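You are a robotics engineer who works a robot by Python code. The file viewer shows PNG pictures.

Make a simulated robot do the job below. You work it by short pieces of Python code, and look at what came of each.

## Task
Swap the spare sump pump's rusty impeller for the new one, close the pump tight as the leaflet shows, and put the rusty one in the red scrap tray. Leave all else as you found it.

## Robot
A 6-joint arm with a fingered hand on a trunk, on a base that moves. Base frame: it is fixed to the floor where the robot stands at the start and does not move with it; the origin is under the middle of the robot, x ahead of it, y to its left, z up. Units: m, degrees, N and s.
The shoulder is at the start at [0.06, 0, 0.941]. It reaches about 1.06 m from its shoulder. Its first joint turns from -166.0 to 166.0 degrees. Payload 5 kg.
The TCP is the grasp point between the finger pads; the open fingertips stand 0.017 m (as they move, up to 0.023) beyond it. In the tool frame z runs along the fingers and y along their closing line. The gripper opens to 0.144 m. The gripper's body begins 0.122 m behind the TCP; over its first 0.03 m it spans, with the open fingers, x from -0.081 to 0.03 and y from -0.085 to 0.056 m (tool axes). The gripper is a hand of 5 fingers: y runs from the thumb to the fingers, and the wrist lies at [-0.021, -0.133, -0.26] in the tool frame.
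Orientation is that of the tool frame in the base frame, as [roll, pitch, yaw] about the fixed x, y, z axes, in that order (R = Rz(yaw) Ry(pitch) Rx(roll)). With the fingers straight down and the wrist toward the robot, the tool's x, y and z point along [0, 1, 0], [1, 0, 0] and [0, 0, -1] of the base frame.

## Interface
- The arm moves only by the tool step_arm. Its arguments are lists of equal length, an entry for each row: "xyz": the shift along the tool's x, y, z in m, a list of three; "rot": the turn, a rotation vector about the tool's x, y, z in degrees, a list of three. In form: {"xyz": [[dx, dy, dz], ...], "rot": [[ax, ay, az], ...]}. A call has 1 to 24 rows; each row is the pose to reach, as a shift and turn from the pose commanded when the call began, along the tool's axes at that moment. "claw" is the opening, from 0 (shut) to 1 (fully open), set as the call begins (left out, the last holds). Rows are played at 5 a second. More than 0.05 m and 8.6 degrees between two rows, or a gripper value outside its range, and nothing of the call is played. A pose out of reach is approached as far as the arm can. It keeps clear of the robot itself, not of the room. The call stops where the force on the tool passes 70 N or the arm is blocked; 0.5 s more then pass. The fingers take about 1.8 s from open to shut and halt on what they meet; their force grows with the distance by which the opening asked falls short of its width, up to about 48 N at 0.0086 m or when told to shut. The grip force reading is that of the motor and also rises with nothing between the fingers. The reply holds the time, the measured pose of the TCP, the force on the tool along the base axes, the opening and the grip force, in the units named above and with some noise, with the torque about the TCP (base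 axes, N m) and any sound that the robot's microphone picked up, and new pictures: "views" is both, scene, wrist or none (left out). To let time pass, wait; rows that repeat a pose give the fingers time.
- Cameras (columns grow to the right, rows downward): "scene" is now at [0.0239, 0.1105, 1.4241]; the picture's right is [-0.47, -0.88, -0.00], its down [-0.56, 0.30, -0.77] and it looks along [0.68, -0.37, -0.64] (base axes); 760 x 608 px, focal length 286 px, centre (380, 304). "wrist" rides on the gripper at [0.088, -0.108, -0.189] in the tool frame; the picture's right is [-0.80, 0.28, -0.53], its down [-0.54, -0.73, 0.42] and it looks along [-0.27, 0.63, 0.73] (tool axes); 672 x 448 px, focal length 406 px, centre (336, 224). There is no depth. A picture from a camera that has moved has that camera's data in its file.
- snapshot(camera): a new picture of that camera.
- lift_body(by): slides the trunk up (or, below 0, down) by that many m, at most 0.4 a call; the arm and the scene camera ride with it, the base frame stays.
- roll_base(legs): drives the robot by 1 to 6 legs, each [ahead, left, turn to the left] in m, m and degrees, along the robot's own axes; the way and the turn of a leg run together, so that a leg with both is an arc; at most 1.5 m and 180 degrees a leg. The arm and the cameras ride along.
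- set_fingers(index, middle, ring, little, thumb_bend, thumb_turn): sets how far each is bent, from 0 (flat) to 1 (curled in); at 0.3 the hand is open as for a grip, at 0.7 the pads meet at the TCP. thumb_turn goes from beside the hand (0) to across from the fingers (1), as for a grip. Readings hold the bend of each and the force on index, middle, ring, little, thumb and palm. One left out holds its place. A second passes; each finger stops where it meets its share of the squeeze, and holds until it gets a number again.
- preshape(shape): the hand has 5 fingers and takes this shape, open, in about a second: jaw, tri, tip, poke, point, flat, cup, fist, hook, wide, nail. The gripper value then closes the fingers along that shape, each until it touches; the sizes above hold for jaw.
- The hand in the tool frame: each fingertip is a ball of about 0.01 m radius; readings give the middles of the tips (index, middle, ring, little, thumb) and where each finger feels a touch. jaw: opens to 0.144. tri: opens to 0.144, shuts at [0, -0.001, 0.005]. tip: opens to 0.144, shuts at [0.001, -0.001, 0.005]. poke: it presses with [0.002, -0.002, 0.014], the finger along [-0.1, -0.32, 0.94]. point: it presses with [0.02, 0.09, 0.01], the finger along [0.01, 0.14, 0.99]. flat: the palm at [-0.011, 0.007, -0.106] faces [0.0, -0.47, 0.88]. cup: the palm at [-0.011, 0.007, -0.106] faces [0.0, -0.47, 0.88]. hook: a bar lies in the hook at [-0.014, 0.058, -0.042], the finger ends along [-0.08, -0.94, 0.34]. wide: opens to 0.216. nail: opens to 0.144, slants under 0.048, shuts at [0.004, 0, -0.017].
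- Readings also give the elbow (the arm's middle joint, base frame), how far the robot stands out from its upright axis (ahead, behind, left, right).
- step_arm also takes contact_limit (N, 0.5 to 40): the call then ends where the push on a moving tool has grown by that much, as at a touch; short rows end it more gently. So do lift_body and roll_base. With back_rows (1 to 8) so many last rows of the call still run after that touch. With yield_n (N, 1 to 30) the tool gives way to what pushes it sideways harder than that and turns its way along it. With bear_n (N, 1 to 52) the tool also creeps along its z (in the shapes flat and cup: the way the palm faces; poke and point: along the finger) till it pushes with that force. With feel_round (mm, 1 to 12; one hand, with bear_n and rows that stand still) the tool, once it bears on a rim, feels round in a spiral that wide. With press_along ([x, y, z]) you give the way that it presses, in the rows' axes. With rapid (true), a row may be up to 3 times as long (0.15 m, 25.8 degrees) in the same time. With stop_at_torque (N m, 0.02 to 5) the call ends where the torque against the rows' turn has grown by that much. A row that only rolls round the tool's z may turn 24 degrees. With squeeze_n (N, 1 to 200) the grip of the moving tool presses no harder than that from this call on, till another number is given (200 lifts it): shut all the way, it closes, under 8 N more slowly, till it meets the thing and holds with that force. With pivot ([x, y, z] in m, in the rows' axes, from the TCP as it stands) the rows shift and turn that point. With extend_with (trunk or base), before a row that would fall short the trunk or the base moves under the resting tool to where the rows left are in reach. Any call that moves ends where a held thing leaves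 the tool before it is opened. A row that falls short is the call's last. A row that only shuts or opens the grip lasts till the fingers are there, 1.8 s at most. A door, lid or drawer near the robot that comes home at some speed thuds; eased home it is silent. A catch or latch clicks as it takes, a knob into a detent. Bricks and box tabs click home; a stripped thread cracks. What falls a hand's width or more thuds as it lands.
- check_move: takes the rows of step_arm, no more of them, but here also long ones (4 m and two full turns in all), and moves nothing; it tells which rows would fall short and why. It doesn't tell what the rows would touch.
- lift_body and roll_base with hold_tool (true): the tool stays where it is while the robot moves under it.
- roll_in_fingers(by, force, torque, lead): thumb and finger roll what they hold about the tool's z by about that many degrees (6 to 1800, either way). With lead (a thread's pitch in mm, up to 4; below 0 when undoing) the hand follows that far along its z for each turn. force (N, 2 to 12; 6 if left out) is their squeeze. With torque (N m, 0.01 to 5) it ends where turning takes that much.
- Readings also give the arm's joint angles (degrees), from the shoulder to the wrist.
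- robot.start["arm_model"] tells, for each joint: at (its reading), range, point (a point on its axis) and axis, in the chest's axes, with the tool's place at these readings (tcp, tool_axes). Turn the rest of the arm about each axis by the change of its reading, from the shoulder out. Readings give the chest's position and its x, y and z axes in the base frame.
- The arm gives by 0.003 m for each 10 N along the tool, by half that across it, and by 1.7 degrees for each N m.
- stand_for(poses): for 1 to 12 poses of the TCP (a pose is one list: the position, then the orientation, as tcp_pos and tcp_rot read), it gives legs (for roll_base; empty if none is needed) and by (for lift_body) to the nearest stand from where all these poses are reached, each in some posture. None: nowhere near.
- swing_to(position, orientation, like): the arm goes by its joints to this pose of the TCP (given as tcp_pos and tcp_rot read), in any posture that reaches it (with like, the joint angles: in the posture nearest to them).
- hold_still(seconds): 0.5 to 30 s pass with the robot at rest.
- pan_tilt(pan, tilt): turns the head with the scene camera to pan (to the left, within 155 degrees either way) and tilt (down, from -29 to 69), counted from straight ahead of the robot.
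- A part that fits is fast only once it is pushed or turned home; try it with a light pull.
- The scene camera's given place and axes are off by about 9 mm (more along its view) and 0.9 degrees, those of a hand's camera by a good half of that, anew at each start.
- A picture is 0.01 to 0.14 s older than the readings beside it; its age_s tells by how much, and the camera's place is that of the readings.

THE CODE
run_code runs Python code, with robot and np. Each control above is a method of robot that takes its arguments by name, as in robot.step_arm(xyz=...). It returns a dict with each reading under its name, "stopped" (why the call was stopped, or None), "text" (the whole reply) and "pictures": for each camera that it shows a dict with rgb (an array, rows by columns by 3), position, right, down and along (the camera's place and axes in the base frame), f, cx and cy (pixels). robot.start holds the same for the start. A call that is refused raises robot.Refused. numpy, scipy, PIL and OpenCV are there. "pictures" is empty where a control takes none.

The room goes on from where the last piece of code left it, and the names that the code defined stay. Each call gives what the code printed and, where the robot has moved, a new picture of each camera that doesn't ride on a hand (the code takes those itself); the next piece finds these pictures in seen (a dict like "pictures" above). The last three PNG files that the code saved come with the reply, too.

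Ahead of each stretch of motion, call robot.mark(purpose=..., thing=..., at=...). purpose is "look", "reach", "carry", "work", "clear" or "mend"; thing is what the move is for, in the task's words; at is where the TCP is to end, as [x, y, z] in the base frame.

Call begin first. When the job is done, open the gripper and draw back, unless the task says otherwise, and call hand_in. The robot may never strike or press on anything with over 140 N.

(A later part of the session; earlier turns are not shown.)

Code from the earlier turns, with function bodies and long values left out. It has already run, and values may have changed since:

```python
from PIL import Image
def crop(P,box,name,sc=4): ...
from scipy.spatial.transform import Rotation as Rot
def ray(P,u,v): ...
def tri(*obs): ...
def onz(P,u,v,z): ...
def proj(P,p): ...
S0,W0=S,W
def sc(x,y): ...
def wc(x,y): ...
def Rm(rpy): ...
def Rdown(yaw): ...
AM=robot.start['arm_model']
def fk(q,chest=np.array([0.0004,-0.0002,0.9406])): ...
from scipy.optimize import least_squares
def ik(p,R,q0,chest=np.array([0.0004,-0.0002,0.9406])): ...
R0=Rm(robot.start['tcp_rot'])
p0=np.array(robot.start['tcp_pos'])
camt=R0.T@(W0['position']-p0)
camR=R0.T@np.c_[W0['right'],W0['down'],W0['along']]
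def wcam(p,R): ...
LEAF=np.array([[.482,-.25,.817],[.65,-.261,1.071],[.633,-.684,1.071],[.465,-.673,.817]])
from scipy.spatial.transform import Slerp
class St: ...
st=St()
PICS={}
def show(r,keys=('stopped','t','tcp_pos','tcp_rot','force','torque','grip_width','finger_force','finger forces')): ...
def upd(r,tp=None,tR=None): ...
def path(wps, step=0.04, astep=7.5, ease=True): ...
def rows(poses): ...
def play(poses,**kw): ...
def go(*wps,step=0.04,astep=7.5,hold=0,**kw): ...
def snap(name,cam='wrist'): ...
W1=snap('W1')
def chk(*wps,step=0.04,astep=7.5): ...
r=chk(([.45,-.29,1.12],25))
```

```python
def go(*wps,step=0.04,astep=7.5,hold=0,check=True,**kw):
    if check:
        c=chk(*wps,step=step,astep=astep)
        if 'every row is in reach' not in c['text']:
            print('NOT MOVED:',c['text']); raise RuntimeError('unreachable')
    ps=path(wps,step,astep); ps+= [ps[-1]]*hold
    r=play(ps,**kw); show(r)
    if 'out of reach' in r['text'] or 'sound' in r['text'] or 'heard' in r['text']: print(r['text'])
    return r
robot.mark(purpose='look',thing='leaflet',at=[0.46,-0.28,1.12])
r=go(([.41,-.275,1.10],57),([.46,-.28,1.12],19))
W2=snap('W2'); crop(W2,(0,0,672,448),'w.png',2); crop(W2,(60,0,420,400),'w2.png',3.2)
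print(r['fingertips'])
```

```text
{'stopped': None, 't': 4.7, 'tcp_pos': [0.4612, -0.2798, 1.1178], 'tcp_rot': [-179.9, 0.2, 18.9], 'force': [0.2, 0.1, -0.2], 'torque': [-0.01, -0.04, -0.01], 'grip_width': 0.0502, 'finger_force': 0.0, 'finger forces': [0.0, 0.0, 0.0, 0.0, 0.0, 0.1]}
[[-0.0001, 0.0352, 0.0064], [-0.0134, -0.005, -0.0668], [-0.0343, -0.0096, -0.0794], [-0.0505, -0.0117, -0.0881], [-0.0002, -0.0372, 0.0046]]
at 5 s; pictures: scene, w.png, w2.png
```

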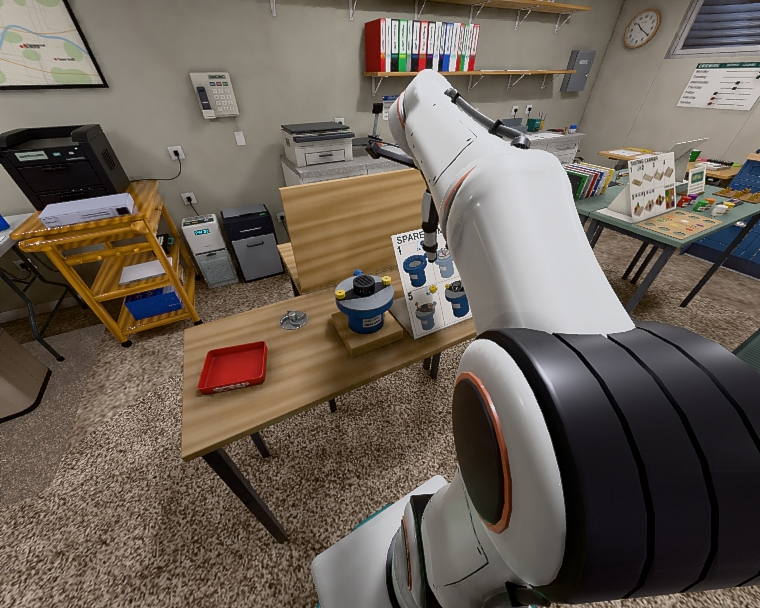

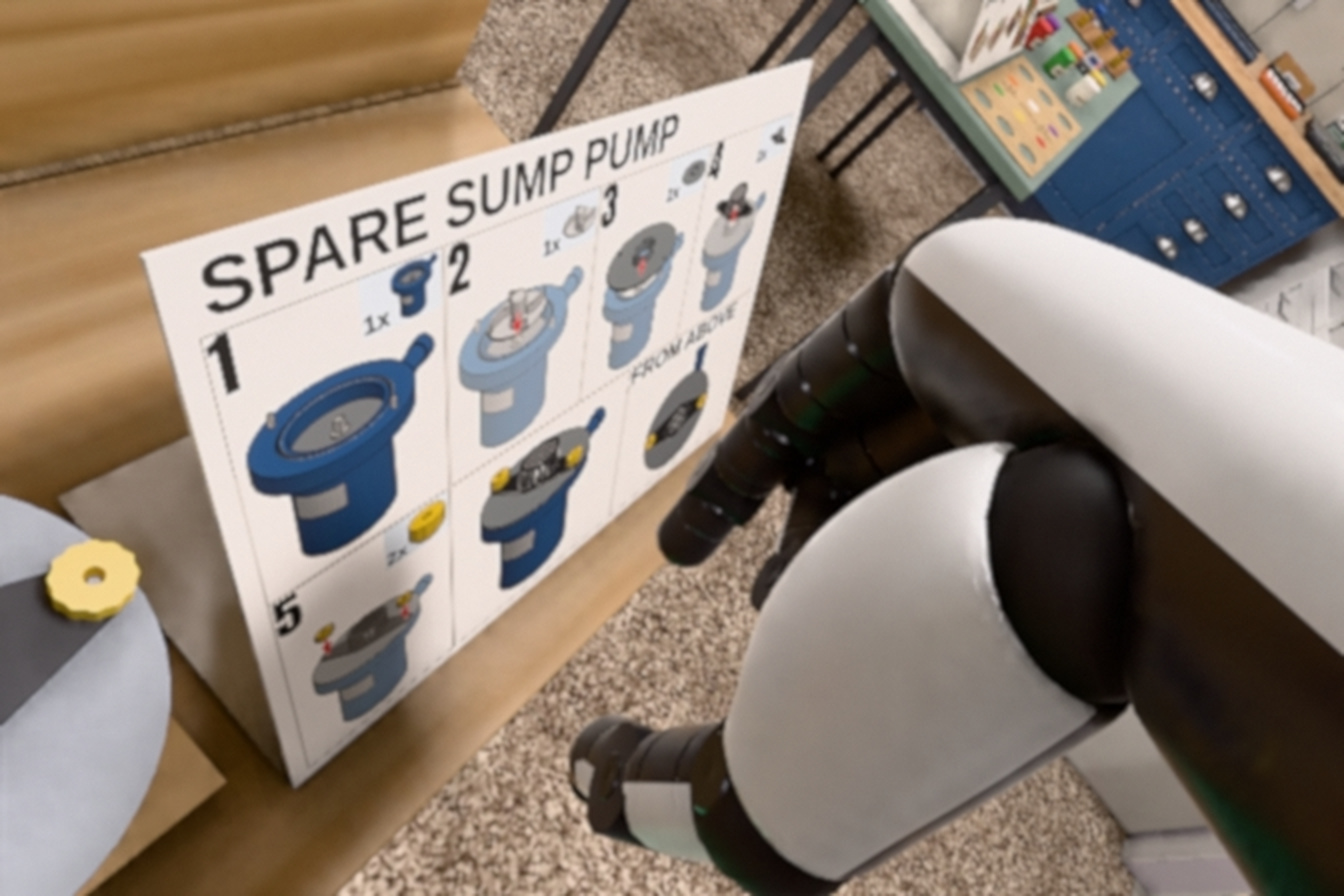

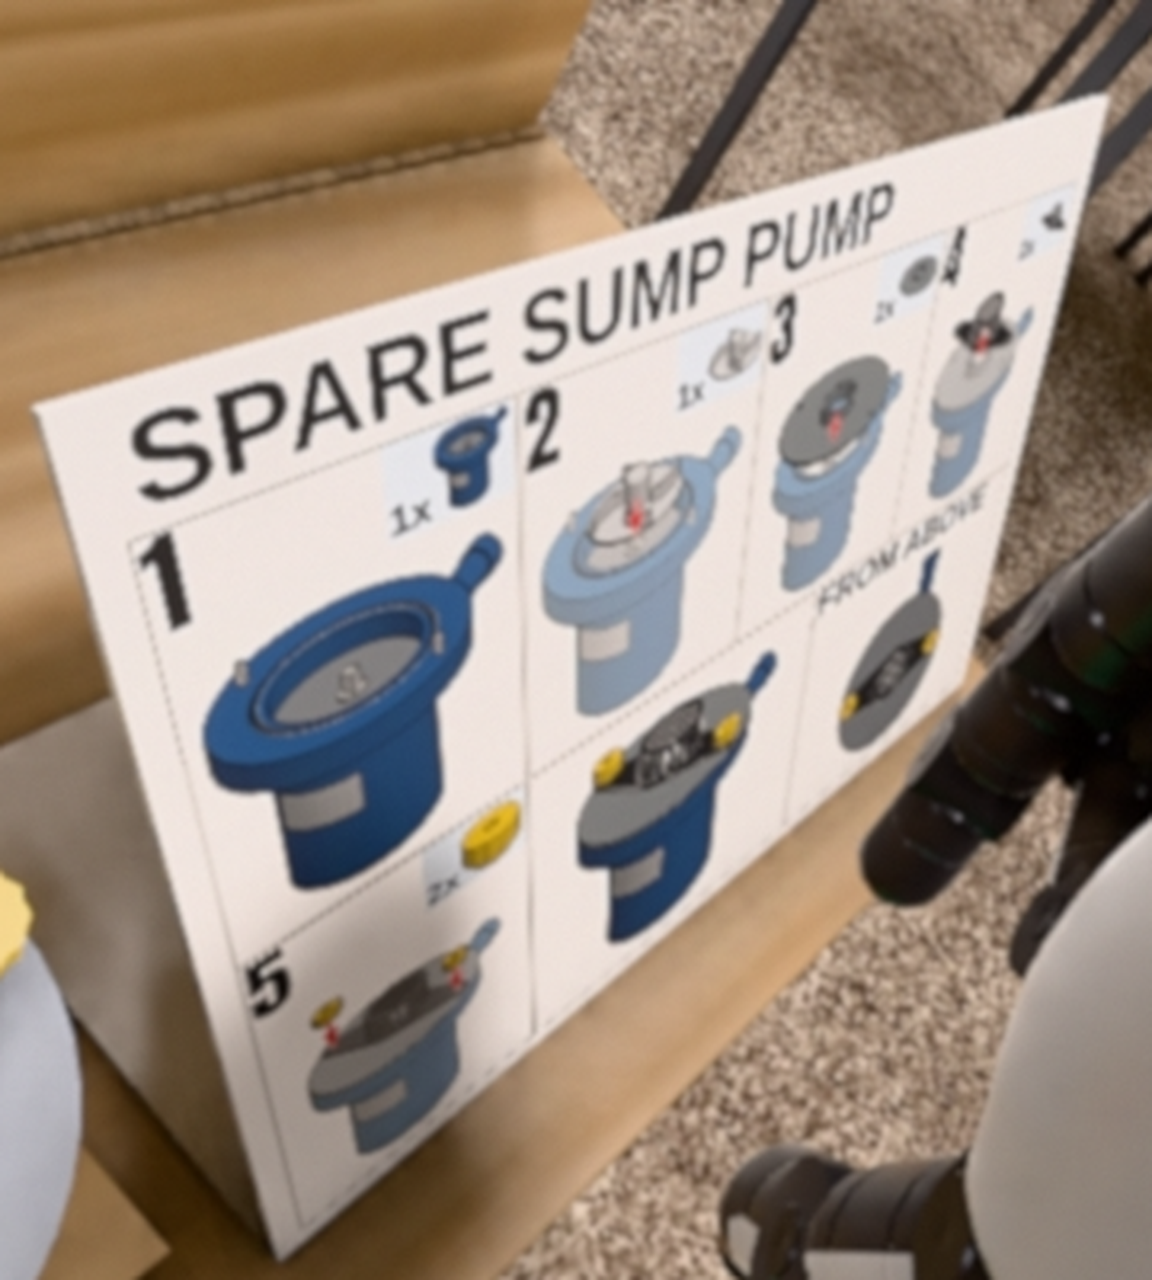

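```python
import cv2
def avg(name,n=6,cam='wrist'):
    Ps=[robot.snapshot(camera=cam)['pictures'][cam] for _ in range(n)]
    P=dict(Ps[0]);P['rgb']=np.mean([np.asarray(p['rgb'],float) for p in Ps],0)
    for k in ('position','right','down','along'): P[k]=np.mean([p[k] for p in Ps],0)
    P['tcp']=(np.array(st.last['tcp_pos']),Rm(st.last['tcp_rot']));PICS[name]=P
    print('pose spread',np.std([p['position'] for p in Ps],0))
    return P
W2=avg('W2',8)
src=np.float32([[142/2,254/2],[812/2,58/2],[720/2,432/2],[295/2,787/2]])
dst=np.float32([[0,0],[1500,0],[1500,1060],[0,1060]])
H=cv2.getPerspectiveTransform(src,dst)
im=cv2.warpPerspective(W2['rgb'].astype('float32'),H,(1500,1060),flags=cv2.INTER_CUBIC)
im=im+1.0*(im-cv2.GaussianBlur(im,(0,0),5))
Image.fromarray(im.clip(0,255).astype('uint8')).save('leaf.png')
crop(W2,(10,250,90,330),'w.png',10)
crop(W1,(30,0,260,160),'w2.png',6)
print(W2['position'],W2['tcp'][0]+W2['tcp'][1]@camt)
```

```text
pose spread [0. 0. 0.]
[ 0.5079 -0.1491  1.3068] [ 0.5104 -0.1497  1.3081]
at 5 s; pictures: leaf.png, w.png, w2.png
```

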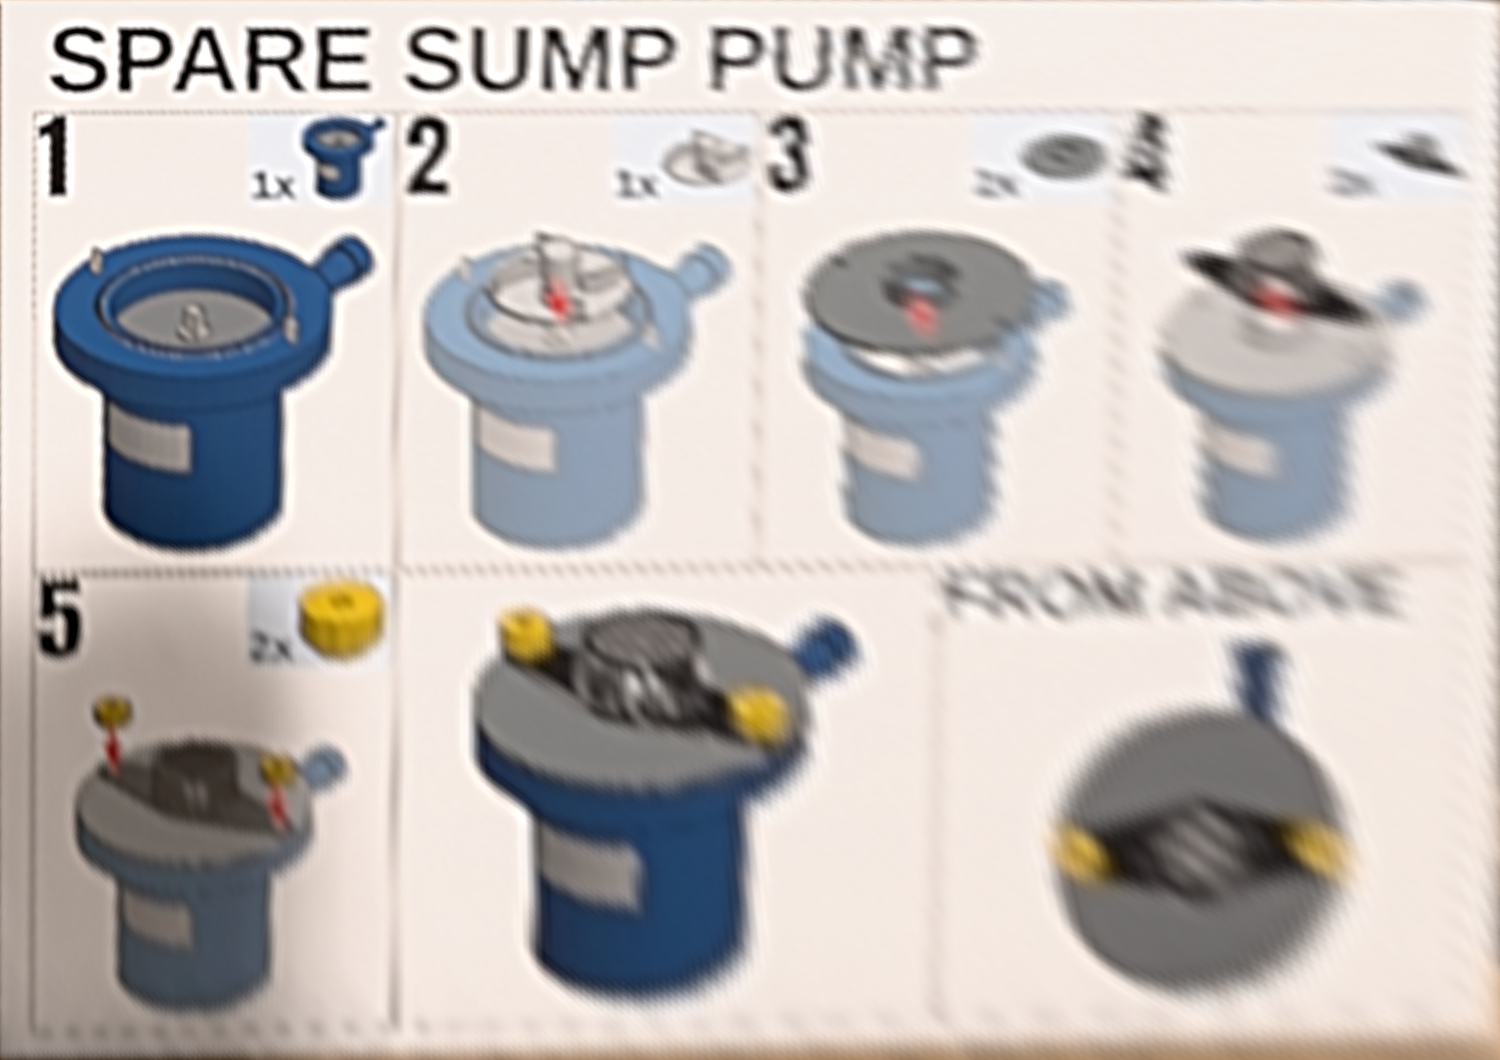

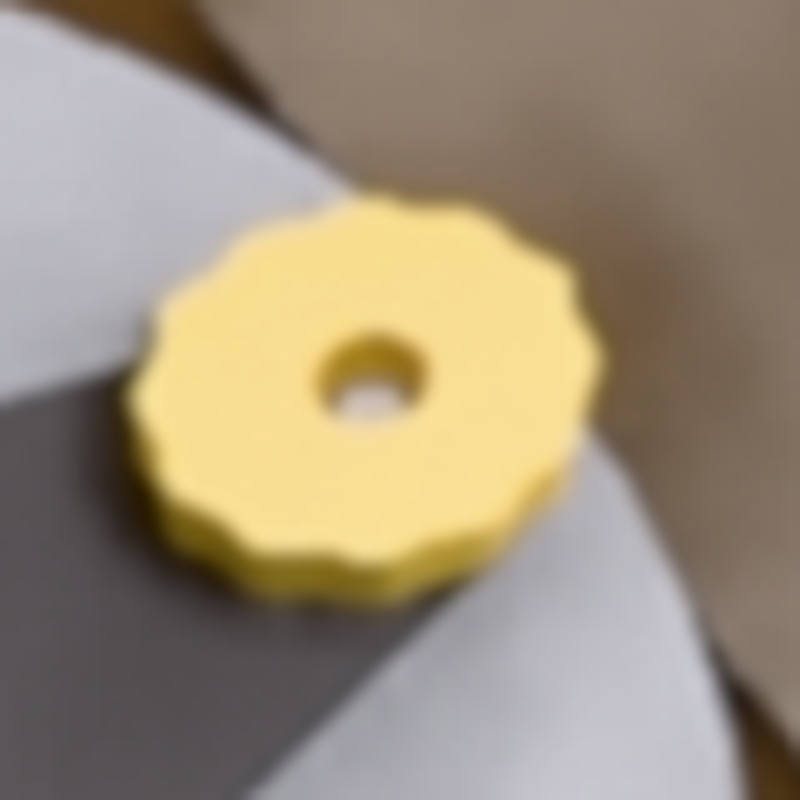

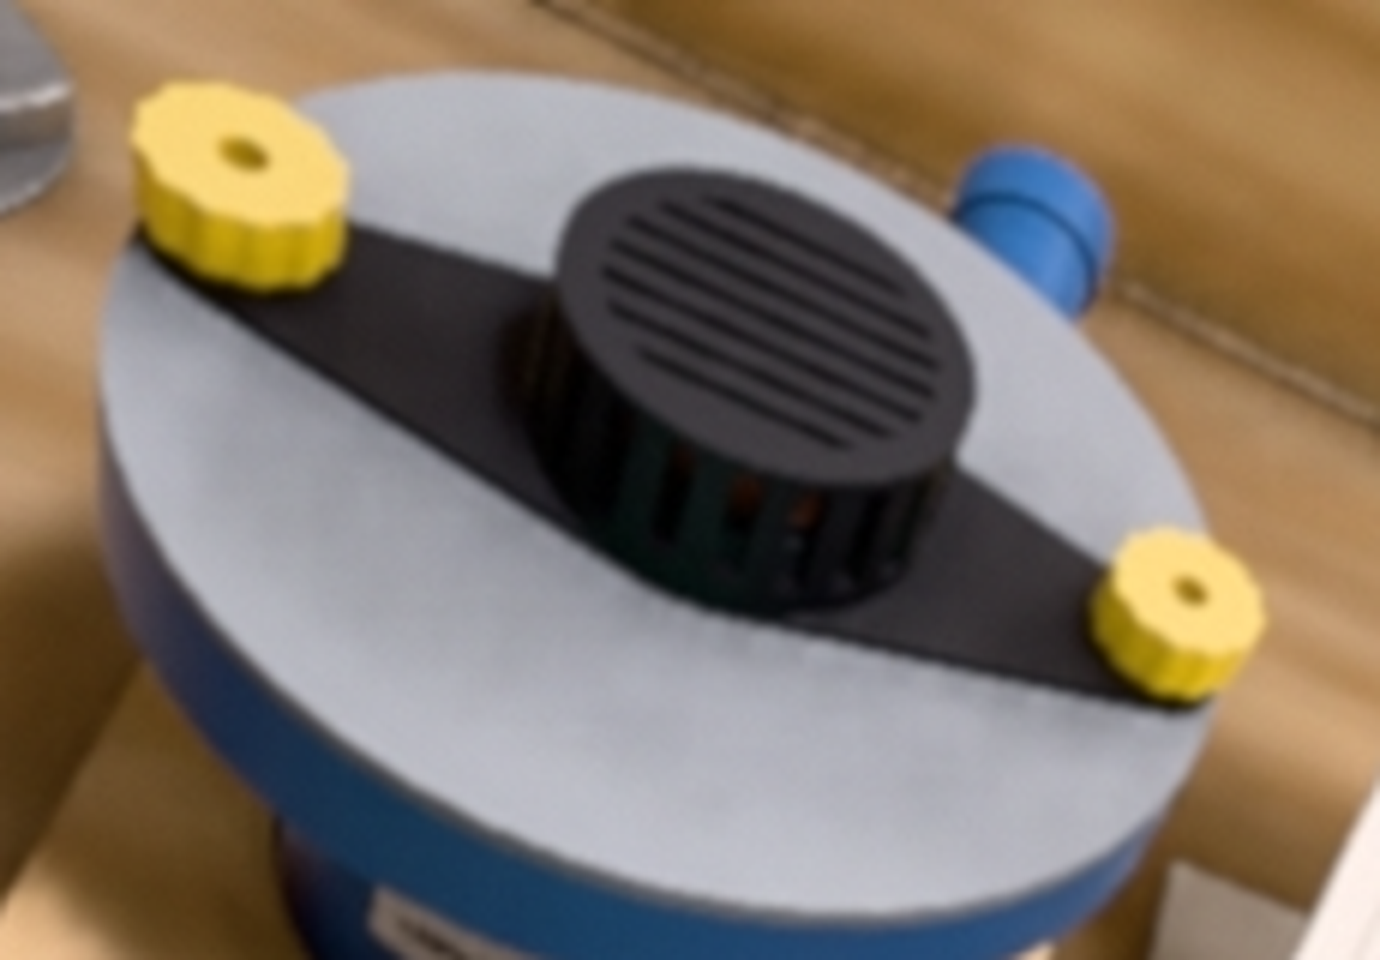

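```python
PICS['W0']=W0;PICS['S0']=S0
rr=robot.hold_still
def gray(P): return cv2.cvtColor(np.asarray(P['rgb']).clip(0,255).astype('uint8'),cv2.COLOR_RGB2GRAY)
hm=np.full((448,672),255,np.uint8)
cv2.fillPoly(hm,[np.int32([[672,150],[490,98],[440,115],[335,190],[318,270],[345,300],[345,345],[240,380],[240,448],[672,448]])],0)
sift=cv2.SIFT_create(4000,contrastThreshold=0.02)
FE={}
def feats(n):
    if n not in FE:
        g=cv2.resize(gray(PICS[n]),None,fx=2,fy=2,interpolation=cv2.INTER_CUBIC)
        k,d=sift.detectAndCompute(g,cv2.resize(hm,None,fx=2,fy=2))
        FE[n]=(np.array([kk.pt for kk in k])/2+0.125,d)
    return FE[n]
def match(a,b,tol=0.008):
    ka,da=feats(a);kb,db=feats(b)
    m=cv2.BFMatcher().knnMatch(da,db,k=2);out=[]
    for x,y in m:
        if x.distance<0.75*y.distance:
            u,v=ka[x.queryIdx],kb[x.trainIdx]
            p,e=tri((PICS[a],*u),(PICS[b],*v))
            dist=np.linalg.norm(p-PICS[a]['position'])
            if max(e)<tol*max(dist,0.4) and (p-PICS[a]['position'])@PICS[a]['along']>0.15 and p[2]>-0.2 and dist<4: out.append([(a,*u),(b,*v)])
    return out
MAN={'nutR':[('W0',313.6,99.0),('W1',228.3,98.3),('W2',47.2,287.8)],
'nutL':[('W0',206.8,11.0),('W1',70.7,25.7)],
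'lTL':[('W0',410,38.25),('W1',316.5,11),('W2',71.25,126.6)],
'lBL':[('W0',243,246.25),('W1',196.5,264),('W2',146.9,393.75)],
'bFR':[('W0',243.4,209.6),('W1',185.5,227.5),('W2',113,390)],
'bFL':[('W0',123.6,125.6),('W1',15.5,178.5)]}
for k,v in MAN.items(): print(k,tri(*[(PICS[n],u,w) for n,u,w in v]))
for a,b in (('W0','W1'),('W1','W2'),('W0','W2')): print(a,b,len(match(a,b)))
for n in ('W0','W1','W2'): print(n,proj(wcam([0,0,0],np.eye(3)),[-0.0001,0.0352,0.0064]),proj(wcam([0,0,0],np.eye(3)),[-0.0002,-0.0372,0.0046]))
im=Image.fromarray(W2['rgb'].astype('uint8')).crop((260,200,420,448)).resize((800,1240),Image.LANCZOS)
from PIL import ImageDraw
d=ImageDraw.Draw(im);C=wcam([0,0,0],np.eye(3))
for t in ([-0.0001,0.0352,0.0064],[-0.0002,-0.0372,0.0046]):
    u=(proj(C,t)-[260,200])*5;rad=406.4*0.01/((np.array(t)-C['position'])@C['along'])*5
    d.ellipse([u[0]-rad,u[1]-rad,u[0]+rad,u[1]+rad],outline='red')
im.save('w.png')
```

```text
nutR (array([ 0.591 , -0.2143,  0.9791]), [0.0028322851088659795, 0.0007930202833667479, 0.0032160196733446284])
nutL (array([ 0.5983, -0.0781,  0.9797]), [0.0015122402522469594, 0.001512240252246854])
lTL (array([ 0.6385, -0.2581,  1.0777]), [0.0022235717127157707, 0.0004358612994399751, 0.0021617843865115007])
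lBL (array([ 0.4828, -0.2466,  0.8149]), [0.003836849124960688, 0.001129420517641834, 0.0042237097430321835])
bFR (array([ 0.5093, -0.2215,  0.846 ]), [0.0032739476804892575, 0.00010904092856276018, 0.0032170212928199324])
bFL (array([ 0.5168, -0.0615,  0.8461]), [0.002046929898165171, 0.0020469298981651523])
W0 W1 1228
W1 W2 67
W0 W2 32
W0 [344.6635 266.2385] [308.8852 375.8682]
W1 [344.6635 266.2385] [308.8852 375.8682]
W2 [344.6635 266.2385] [308.8852 375.8682]
at 5 s; pictures: w.png
```

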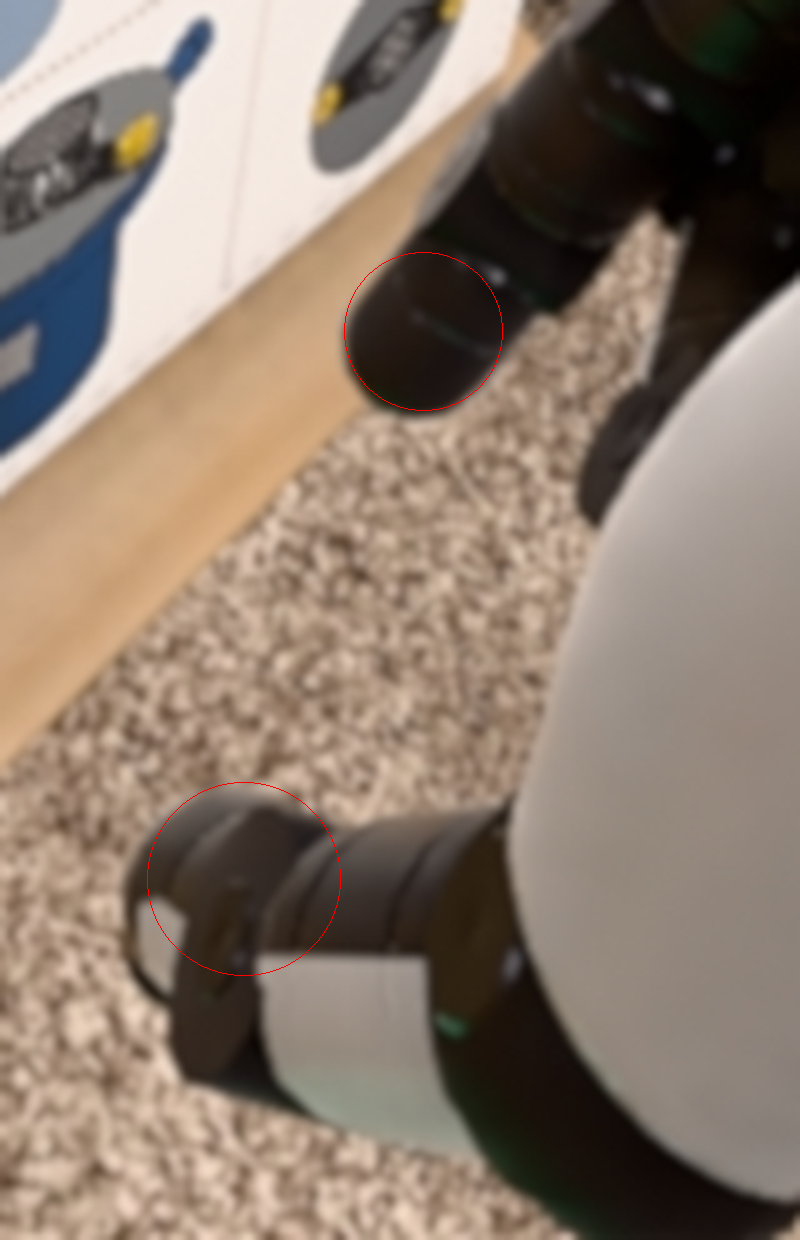

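```python
from scipy.sparse import lil_matrix
HE=np.zeros(6)
def corr(P,he=None,ex=None):
    he=HE if he is None else he
    M=np.c_[P['right'],P['down'],P['along']]
    U,_,Vt=np.linalg.svd(M);M=U@Vt
    pos=P['position']+M@he[:3];M=M@Rot.from_rotvec(he[3:]).as_matrix()
    if ex is not None: pos=pos+ex[:3];M=Rot.from_rotvec(ex[3:]).as_matrix()@M
    Q=dict(P);Q.update(position=pos,right=M[:,0],down=M[:,1],along=M[:,2]);return Q
def BA(tracks,wts,sp=0.0004,sr=0.0012,verbose=True):
    names=sorted({o[0] for t in tracks for o in t});nv=len(names)
    vi=np.array([names.index(o[0]) for t in tracks for o in t]);ti=np.array([i for i,t in enumerate(tracks) for o in t])
    uv=np.array([o[1:] for t in tracks for o in t]);w=np.array(wts)[ti]
    def resid(x,ret=False):
        Cs=[corr(PICS[n],x[:6],x[6+6*i:12+6*i]) for i,n in enumerate(names)]
        pos=np.array([c['position'] for c in Cs])[vi];M=np.array([np.c_[c['right'],c['down'],c['along']] for c in Cs])[vi]
        d=np.einsum('nij,nj->ni',M,np.c_[(uv-[336,224])/406.4,np.ones(len(uv))]);d/=np.linalg.norm(d,axis=1)[:,None]
        Pm=np.eye(3)-d[:,:,None]*d[:,None,:]
        wt=np.ones(len(uv))
        for it in range(2):
            A=np.zeros((len(tracks),3,3));b=np.zeros((len(tracks),3))
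            np.add.at(A,ti,Pm*wt[:,None,None]);np.add.at(b,ti,np.einsum('nij,nj->ni',Pm,pos)*wt[:,None])
            X=np.linalg.solve(A+1e-12*np.eye(3),b[...,None])[...,0]
            q=np.einsum('nji,nj->ni',M,X[ti]-pos);wt=1/q[:,2]**2
        e=q[:,:2]/q[:,2:]*406.4+[336,224]-uv
        if ret: return X,e,dict(zip(names,Cs))
        en=np.linalg.norm(e,axis=1)/0.5
        rob=np.sqrt(np.log1p(en**2/2)*2+1e-12)/(en+1e-9)
        pri=np.r_[x[:3]/0.003,x[3:6]/0.006,(x[6:].reshape(-1,6)/np.r_[[sp]*3,[sr]*3]).ravel()]
        return np.r_[(e/0.5*(w*rob)[:,None]).ravel(),pri]
    x0=np.r_[HE,np.zeros(6*nv)]
    r=least_squares(resid,x0,x_scale=0.001)
    X,e,Cs=resid(r.x,True)
    cov=np.linalg.inv(r.jac.T@r.jac)
    if verbose: print('HE mm/deg',r.x[:3]*1000,np.degrees(r.x[3:6]),'sd',np.sqrt(np.diag(cov))[:3]*1000,np.degrees(np.sqrt(np.diag(cov))[3:6]),'med err',np.median(np.linalg.norm(e,axis=1)))
    return r.x[:6],X,e,Cs,ti
rng=np.random.default_rng(0)
def sub(l,n): return [l[i] for i in rng.permutation(len(l))[:n]]
AUTO=sub(match('W0','W1'),150)+match('W1','W2')+match('W0','W2')
he,X,e,Cs,ti=BA(list(MAN.values())+AUTO,[1]*len(MAN)+[0.7]*len(AUTO))
for i,k in enumerate(MAN): print(k,X[i],np.abs(e[ti==i]).max().round(2))
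z=X[len(MAN):,2];print('floor',np.median(z[z<0.1]))
```

```text
HE mm/deg [-1.0805 -2.4371  0.6979] [ 0.3465 -0.0122  0.1144] sd [2.759  1.8689 2.8273] [0.1842 0.2309 0.2637] med err 0.05558930173435969
nutR [ 0.5943 -0.2128  0.9819] 0.09
nutL [ 0.6    -0.0757  0.9835] 0.17
lTL [ 0.6402 -0.2562  1.0811] 0.42
lBL [ 0.4877 -0.2454  0.8165] 0.35
bFR [ 0.5138 -0.2204  0.8482] 0.67
bFL [ 0.5215 -0.0583  0.8474] 0.42
floor -0.06035064506852583
at 5 s; pictures: none, as the robot has not moved
```

```python
import time
for p in ([.594,-.213,.98],[.6,-.076,.98],[.48,.16,.83],[.48,.21,.83],[.6,.05,.83]):
  for yaw in (-55,-40,-20,0):
    q,e=ik(np.array(p),Rdown(yaw),[9,11,0,91,-64,89,64]);print(p,yaw,q.round(0),round(e,4))
st.p=W2['position']-Rdown(19)@camt; print(st.p); st.p=np.array([.46,-.28,1.12]);st.R=Rdown(19)
robot.mark(purpose='reach',thing='right thumb nut',at=[0.594,-0.213,0.982])
r=go(([.56,-.225,1.10],-30),([.594,-.213,1.045],-52),claw=0.33)
time.sleep(0.6)
W3=avg('W3',3); crop(W3,(0,0,672,448),'w.png',2)
print(r['text'])
```

```text
[0.594, -0.213, 0.98] -55 [ 11.  34.   0.  58. -90. 150.  67.] 0.0
[0.594, -0.213, 0.98] -40 [  9.  28.   0.  67. -80. 131.  71.] 0.0
[0.594, -0.213, 0.98] -20 [  8.  19.   0.  79. -72. 110.  69.] 0.0
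[0.594, -0.213, 0.98] 0 [  9.  11.   0.  90. -65.  91.  63.] 0.0
[0.6, -0.076, 0.98] -55 [ -2.  33.   0.  59. -96. 164.  67.] 0.0004
[0.6, -0.076, 0.98] -40 [ -4.  27.   0.  67. -84. 143.  74.] 0.0
[0.6, -0.076, 0.98] -20 [ -6.  20.   0.  79. -75. 122.  74.] 0.0
[0.6, -0.076, 0.98] 0 [ -6.  12.   0.  89. -69. 103.  70.] 0.0
[0.48, 0.16, 0.83] -55 [-26.  26.   0.  91. -49. 124. 129.] 0.0
[0.48, 0.16, 0.83] -40 [-29.  24.   0.  94. -53. 120. 121.] 0.0
[0.48, 0.16, 0.83] -20 [-33.  20.   0. 100. -57. 111. 113.] 0.0
[0.48, 0.16, 0.83] 0 [-36.  14.   0. 108. -60. 100. 106.] 0.0
[0.48, 0.21, 0.83] -55 [-30.  30.   0.  85. -48. 128. 130.] 0.0
[0.48, 0.21, 0.83] -40 [-34.  28.   0.  88. -53. 124. 122.] 0.0
[0.48, 0.21, 0.83] -20 [-38.  24.   0.  94. -57. 116. 113.] 0.0
[0.48, 0.21, 0.83] 0 [-41.  19.   0. 101. -60. 104. 106.] 0.0
[0.6, 0.05, 0.83] -55 [-13.  39.   0.  71. -62. 132. 110.] 0.0
[0.6, 0.05, 0.83] -40 [-15.  35.   0.  77. -63. 123. 105.] 0.0
[0.6, 0.05, 0.83] -20 [-18.  29.   0.  86. -63. 109. 100.] 0.0
[0.6, 0.05, 0.83] 0 [-19.  22.   0.  96. -63.  93.  94.] 0.0
[ 0.4597 -0.2794  1.1164]
NOT MOVED: would fall short: row 10 (row 10: joint 5 at its end (1 is at the shoulder); short by 0.009 m and 3.0 degrees; the last pose is in reach with the trunk moved by 0.05 m; with extend_with the robot looks for a place from which the rows are in reach)
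fingertips at the last pose, as now bent (base frame): [[0.565, -0.236, 1.037], [0.59, -0.201, 1.11], [0.58, -0.18, 1.122], [0.571, -0.167, 1.131], [0.623, -0.191, 1.039]]
Traceback (most recent call last):
  File "code11", line 8, in <module>
    r=go(([.56,-.225,1.10],-30),([.594,-.213,1.045],-52),claw=0.33)
  File "code7", line 6, in go
    print('NOT MOVED:',c['text']); raise RuntimeError('unreachable')
                                   ^^^^^^^^^^^^^^^^^^^^^^^^^^^^^^^^^
RuntimeError: unreachable
at 5 s; pictures: scene
```

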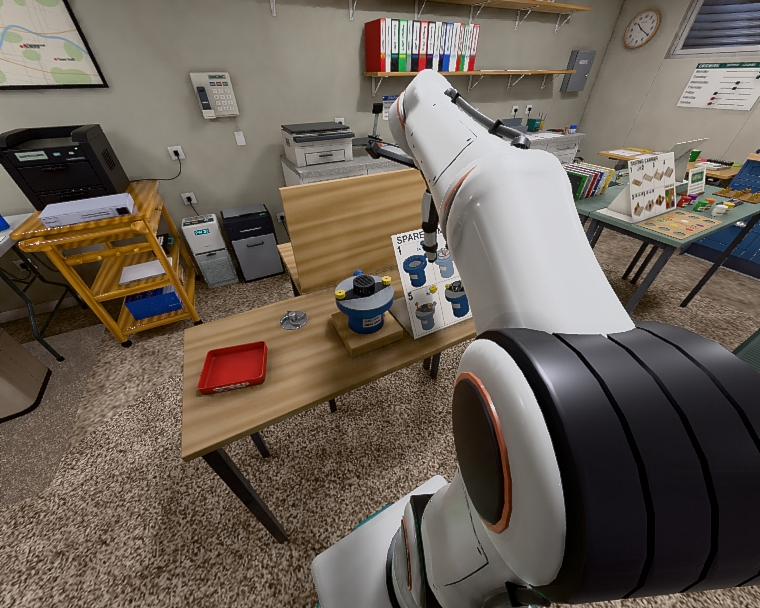

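```python
RA=np.array(AM['tool_axes']).T;pA=np.array(AM['tcp'])+robot.start['chest position']
camt=RA.T@(W0['position']-pA);camR=RA.T@np.c_[W0['right'],W0['down'],W0['along']]
U,_,Vt=np.linalg.svd(camR);camR=U@Vt;print(camt)
def tcp_of(P):
    M=np.c_[P['right'],P['down'],P['along']]@camR.T;U,_,Vt=np.linalg.svd(M);R=U@Vt
    return P['position']-R@camt,R
def here(set_=True,pr=True):
    p,R=tcp_of(robot.snapshot(camera='wrist')['pictures']['wrist'])
    if set_: st.p,st.R=p,R
    if pr: print('here',p,Rot.from_matrix(R).as_euler('xyz',degrees=True).round(2))
    return p,R
here()
for dz in (0.1,0.15,0.2):
  print('dz',dz)
  for p,yaw in (([.594,-.213,1.05],-55),([.594,-.213,.98],-65),([.6,-.076,1.04],-50),([.6,-.076,.98],-60),([.48,.16,.83],-50),([.48,.16,.83],0),([.54,.04,.83],90),([.54,.04,.83],45),([.727,.036,.84],90),([.76,.21,.85],90),([.597,-.144,1.05],90),([.597,-.144,.96],90),([.61,.22,.84],90)):
    q,e=ik(np.array(p),Rdown(yaw),[9,11,0,91,-64,89,64] if yaw<50 else [9,11,0,91,0,45,0],np.array([0,0,.9406+dz]));print(p,yaw,q.round(0),round(e,4))
```

```text
[ 0.0876 -0.1086 -0.1892]
here [ 0.46   -0.28    1.1175] [-179.86    0.1    19.01]
dz 0.1
[0.594, -0.213, 1.05] -55 [ 11.  34.   0.  62. -82. 142.  76.] 0.0
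[0.594, -0.213, 0.98] -65 [ 12.  39.   0.  64. -74. 136.  91.] 0.0
[0.6, -0.076, 1.04] -50 [ -2.  31.   0.  67. -80. 143.  83.] 0.0
[0.6, -0.076, 0.98] -60 [ -1.  36.   0.  69. -70. 138.  98.] 0.0
[0.48, 0.16, 0.83] -50 [-27.  33.   0.  95. -41. 106. 136.] 0.0
[0.48, 0.16, 0.83] 0 [-36.  23.   0. 111. -55.  86. 118.] 0.0
[0.54, 0.04, 0.83] 90 [ -3.   4.   0. 138. -68.   2.  69.] 0.0
[0.54, 0.04, 0.83] 45 [-18.  10.   0. 131. -73.  44. 101.] 0.0
[0.727, 0.036, 0.84] 90 [ -2.  27.   0. 103.  -8.  14.   2.] 0.0
[0.76, 0.21, 0.85] 90 [-18.  35.   0.  89. -36.  27.  35.] 0.0
[0.597, -0.144, 1.05] 90 [ 22.  -1.   0. 108.   9.  46. -47.] 0.0
[0.597, -0.144, 0.96] 90 [ 22.   4.   0. 116.  21.  33. -52.] 0.0
[0.61, 0.22, 0.84] 90 [-25.  18.   0. 118. -62.  21.  71.] 0.0
dz 0.15
[0.594, -0.213, 1.05] -55 [ 11.  35.   0.  68. -74. 131.  86.] 0.0
[0.594, -0.213, 0.98] -65 [ 12.  40.   0.  68. -67. 127.  99.] 0.0
[0.6, -0.076, 1.04] -50 [ -2.  32.   0.  73. -71. 132.  94.] 0.0
[0.6, -0.076, 0.98] -60 [ -1.  38.   0.  73. -63. 128. 106.] 0.0
[0.48, 0.16, 0.83] -50 [-27.  38.   0.  96. -38.  99. 140.] 0.0
[0.48, 0.16, 0.83] 0 [-36.  29.   0. 112. -54.  79. 124.] 0.0
[0.54, 0.04, 0.83] 90 [ -3.  12.   0. 139.  16.  -9.  -9.] 0.0
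[0.54, 0.04, 0.83] 45 [-18.  17.   0. 131. -81.  40. 114.] 0.0
[0.727, 0.036, 0.84] 90 [ -2.  32.   0. 104. -10.   8.   7.] 0.0
[0.76, 0.21, 0.85] 90 [-18.  39.   0.  90. -42.  22.  44.] 0.0
[0.597, -0.144, 1.05] 90 [ 22.   1.   0. 113.  15.  39. -49.] 0.0
[0.597, -0.144, 0.96] 90 [ 22.   8.   0. 120.  31.  26. -60.] 0.0
[0.61, 0.22, 0.84] 90 [-25.  24.   0. 118. -81.  18.  92.] 0.0
dz 0.2
[0.594, -0.213, 1.05] -55 [ 11.  36.   0.  72. -68. 122.  95.] 0.0
[0.594, -0.213, 0.98] -65 [ 12.  43.   0.  71. -62. 119. 106.] 0.0
[0.6, -0.076, 1.04] -50 [ -2.  34.   0.  77. -64. 123. 102.] 0.0
[0.6, -0.076, 0.98] -60 [ -1.  40.   0.  76. -58. 120. 113.] 0.0
[0.48, 0.16, 0.83] -50 [-27.  43.   0.  95. -36.  93. 144.] 0.0
[0.48, 0.16, 0.83] 0 [-36.  35.   0. 111. -54.  73. 129.] 0.0
[0.54, 0.04, 0.83] 90 [ -3.  21.   0. 138.  11. -18.   1.] 0.0
[0.54, 0.04, 0.83] 45 [-18.  24.   0. 131. -91.  38. 127.] 0.0
[0.727, 0.036, 0.84] 90 [ -2.  38.   0. 104. -31.   2.  31.] 0.0
[0.76, 0.21, 0.85] 90 [-18.  44.   0.  90. -51.  17.  56.] 0.0
[0.597, -0.144, 1.05] 90 [ 22.   4.   0. 117.  22.  31. -54.] 0.0
[0.597, -0.144, 0.96] 90 [ 22.  12.   0. 122.  46.  20. -73.] 0.0
[0.61, 0.22, 0.84] 90 [ -25.   30.    0.  118. -103.   18.  115.] 0.0
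at 5 s; pictures: none, as the robot has not moved
```

```python
robot.mark(purpose='reach',thing='right thumb nut',at=[0.594,-0.213,0.982])
r=robot.lift_body(by=0.08);upd(r);show(r);here()
r=go(([.57,-.222,1.10],-35),([.594,-.213,1.045],-52),claw=0.33)
time.sleep(0.6)
W3=avg('W3',3); crop(W3,(0,0,672,448),'w.png',2)
print(r['text']);here()
```

```text
{'stopped': None, 't': 6.3, 'tcp_pos': [0.459, -0.28, 1.198], 'tcp_rot': [-179.9, 0.2, 19.0], 'force': [0.4, -0.1, 1.1], 'torque': [0.0, 0.0, 0.0], 'grip_width': 0.0502, 'finger_force': 0.0, 'finger forces': [0.0, 0.1, 0.1, 0.1, 0.0, 0.0]}
here [ 0.4601 -0.2821  1.1974] [-179.88    0.12   19.1 ]
{'stopped': None, 't': 8.9, 'tcp_pos': [0.5943, -0.2137, 1.046], 'tcp_rot': [179.6, -0.3, -52.4], 'force': [0.0, -0.1, 1.0], 'torque': [-0.03, 0.0, 0.01], 'grip_width': 0.0486, 'finger_force': 0.2, 'finger forces': [0.1, 0.0, 0.1, 0.0, 0.0, 0.0]}
pose spread [0. 0. 0.]
t: 8.9
tcp_pos: [0.5943, -0.2137, 1.046]
tcp_rot: [179.6, -0.3, -52.4]
force: [0.0, -0.1, 1.0]
torque: [-0.03, 0.0, 0.01]
grip_width: 0.0486
finger_force: 0.2
shape: tip
bend: [0.57, 0.93, 0.95, 0.96, 0.56, 1.0]
finger forces: [0.1, 0.0, 0.1, 0.0, 0.0, 0.0]
fingertips: [[-0.0005, 0.0332, 0.0054], [-0.0117, -0.005, -0.0664], [-0.0347, -0.0101, -0.0776], [-0.0517, -0.0122, -0.0869], [-0.0005, -0.0348, 0.0037]]
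joint angles: [10.2, 32.7, 0.0, 61.4, -84.7, 142.4, 72.3]
elbow: [0.2828, -0.0393, 1.2982]
joints allow a turn about the tool's z of: [10.0, -230.0]
trunk travel left (down, up): [-0.43, 0.16]
robot x, y, heading: [-0.0035, 0.0002, -0.0]
stands out: [0.765, 0.319, 0.319, 0.319]
chest position: [0.0015, -0.0001, 1.0204]
chest axes: [[1.0, 0.0, -0.0013], [0.0, 1.0, 0.0], [0.0013, 0.0, 1.0]]
head pan, tilt: [-28.3, 39.5]
here [ 0.5937 -0.2137  1.0444] [179.64  -0.38 -52.23]
at 9 s; pictures: scene, w.png
```

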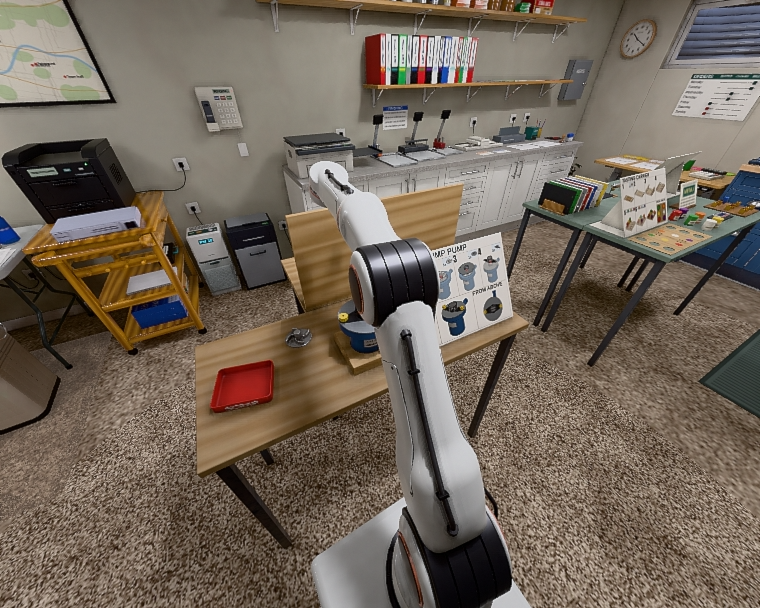

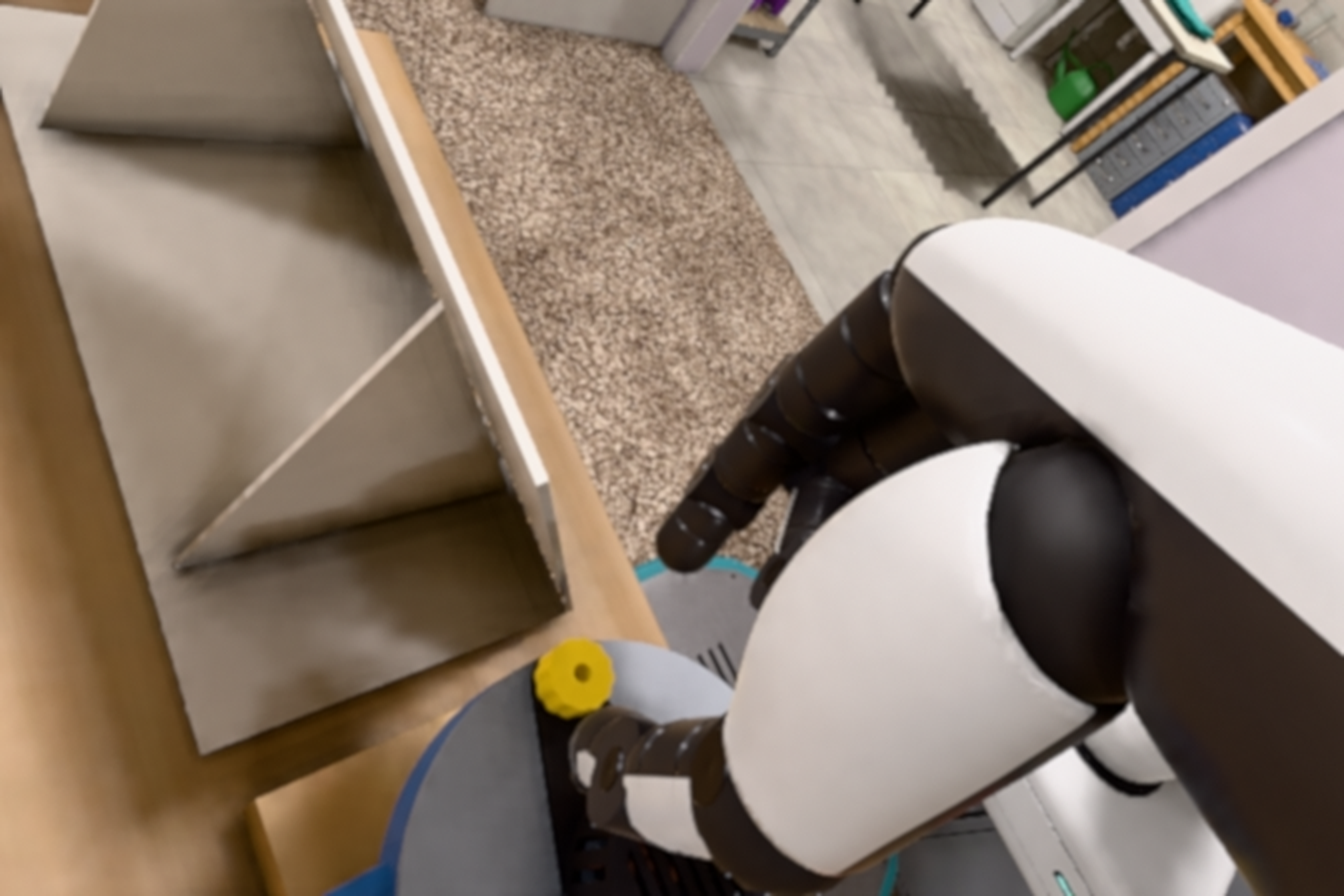

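```python
W3=avg('W3',6); crop(W3,(250,300,330,380),'w.png',10); crop(W3,(230,210,330,320),'w2.png',8)
here()
```

```text
pose spread [0. 0. 0.]
here [ 0.5937 -0.2137  1.0444] [179.64  -0.38 -52.23]
at 9 s; pictures: w.png, w2.png
```

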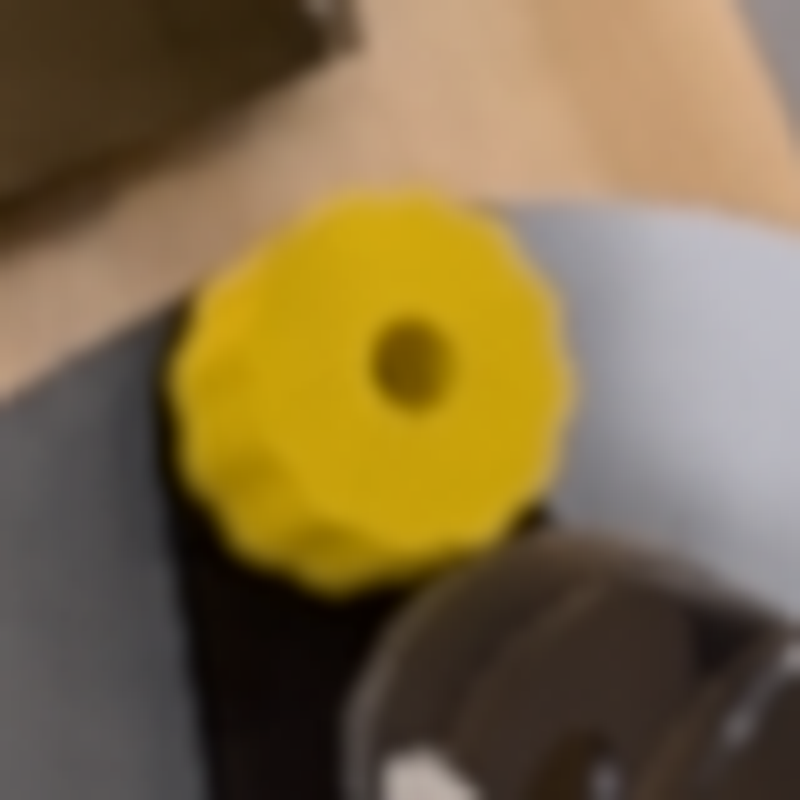

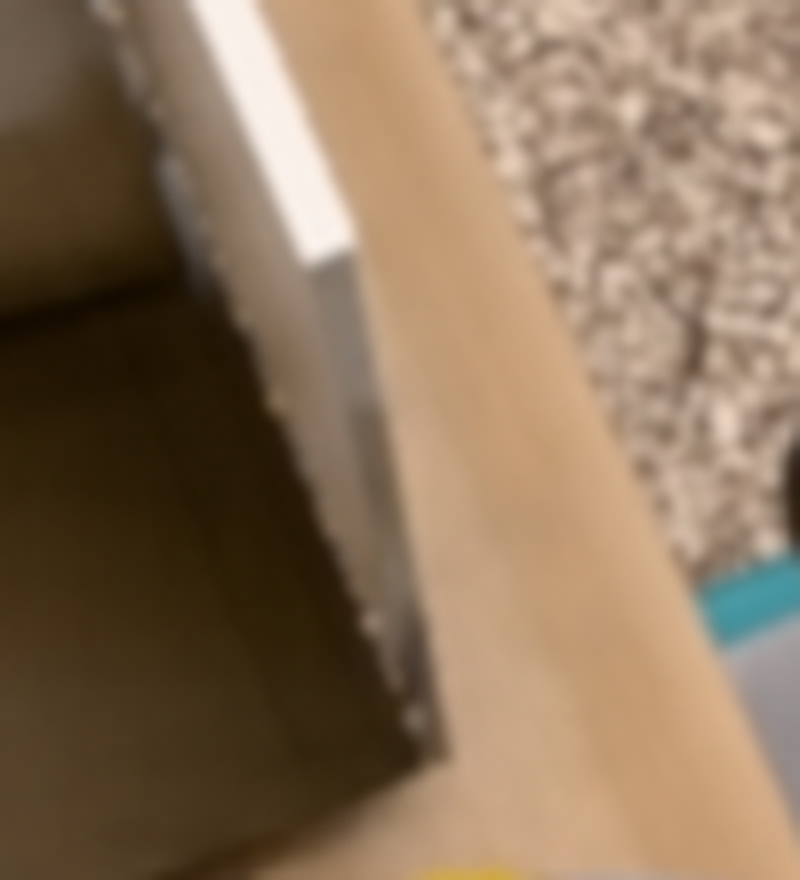

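```python
MAN['nutR'].append(('W3',291.2,336.5))
MAN['lTL'].append(('W3',230+357/8,210+247/8))
MAN['lBL'].append(('W3',230+452/8,210+760/8))
MAN['bBR']=[('W3',253/2,800/2)]
del MAN['bBR']
MAN['standBL']=[('W3',201/2,754/2),('W2',58/2,497/2),('W1',30+1172/6,862/6),('W0',230+288/4,30+510/4)]
he,X,e,Cs,ti=BA(list(MAN.values())+sub(AUTO,120),[1]*len(MAN)+[0.4]*120)
for i,k in enumerate(MAN): print(k,X[i],np.abs(e[ti==i]).max().round(2))
z=X[len(MAN):,2];print('floor',np.median(z[z<0.1]))
he,X,e,Cs,ti=BA(list(MAN.values()),[1]*len(MAN))
for i,k in enumerate(MAN): print(k,X[i],np.abs(e[ti==i]).max().round(2))
for n in Cs: print(n,(Cs[n]['position']-corr(PICS[n],he)['position'])*1000)
```

```text
HE mm/deg [ 0.5721 -1.7039  1.5055] [ 0.5993  0.2446 -0.2956] sd [1.8583 1.7128 2.3723] [0.1456 0.162  0.1827] med err 0.06038274338559274
nutR [ 0.5894 -0.2143  0.9882] 0.55
nutL [ 0.5916 -0.0799  0.9912] 0.09
lTL [ 0.6339 -0.2551  1.0869] 0.69
lBL [ 0.4844 -0.2473  0.8278] 0.27
bFR [ 0.5098 -0.2226  0.8586] 0.6
bFL [ 0.5152 -0.0644  0.8584] 0.33
standBL [ 0.6747 -0.2578  0.8256] 0.54
floor 0.014093163717465782
HE mm/deg [ 0.1791 -1.6167  1.1262] [ 0.6333  0.328  -0.2531] sd [1.877  1.728  2.3873] [0.1462 0.1703 0.1868] med err 0.2715573590395002
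nutR [ 0.5897 -0.2143  0.9886] 0.55
nutL [ 0.5917 -0.08    0.9917] 0.02
lTL [ 0.6342 -0.2551  1.0871] 0.51
lBL [ 0.4846 -0.2474  0.8284] 0.24
bFR [ 0.51   -0.2227  0.8589] 0.56
bFL [ 0.5154 -0.0646  0.8591] 0.24
standBL [ 0.6747 -0.258   0.8265] 0.52
W0 [-0.0787  0.2106 -0.0611]
W1 [ 0.1727 -0.1307  0.1969]
W2 [-0.2152 -0.0663 -0.1393]
W3 [ 0.1212 -0.0136  0.0035]
at 9 s; pictures: none, as the robot has not moved
```

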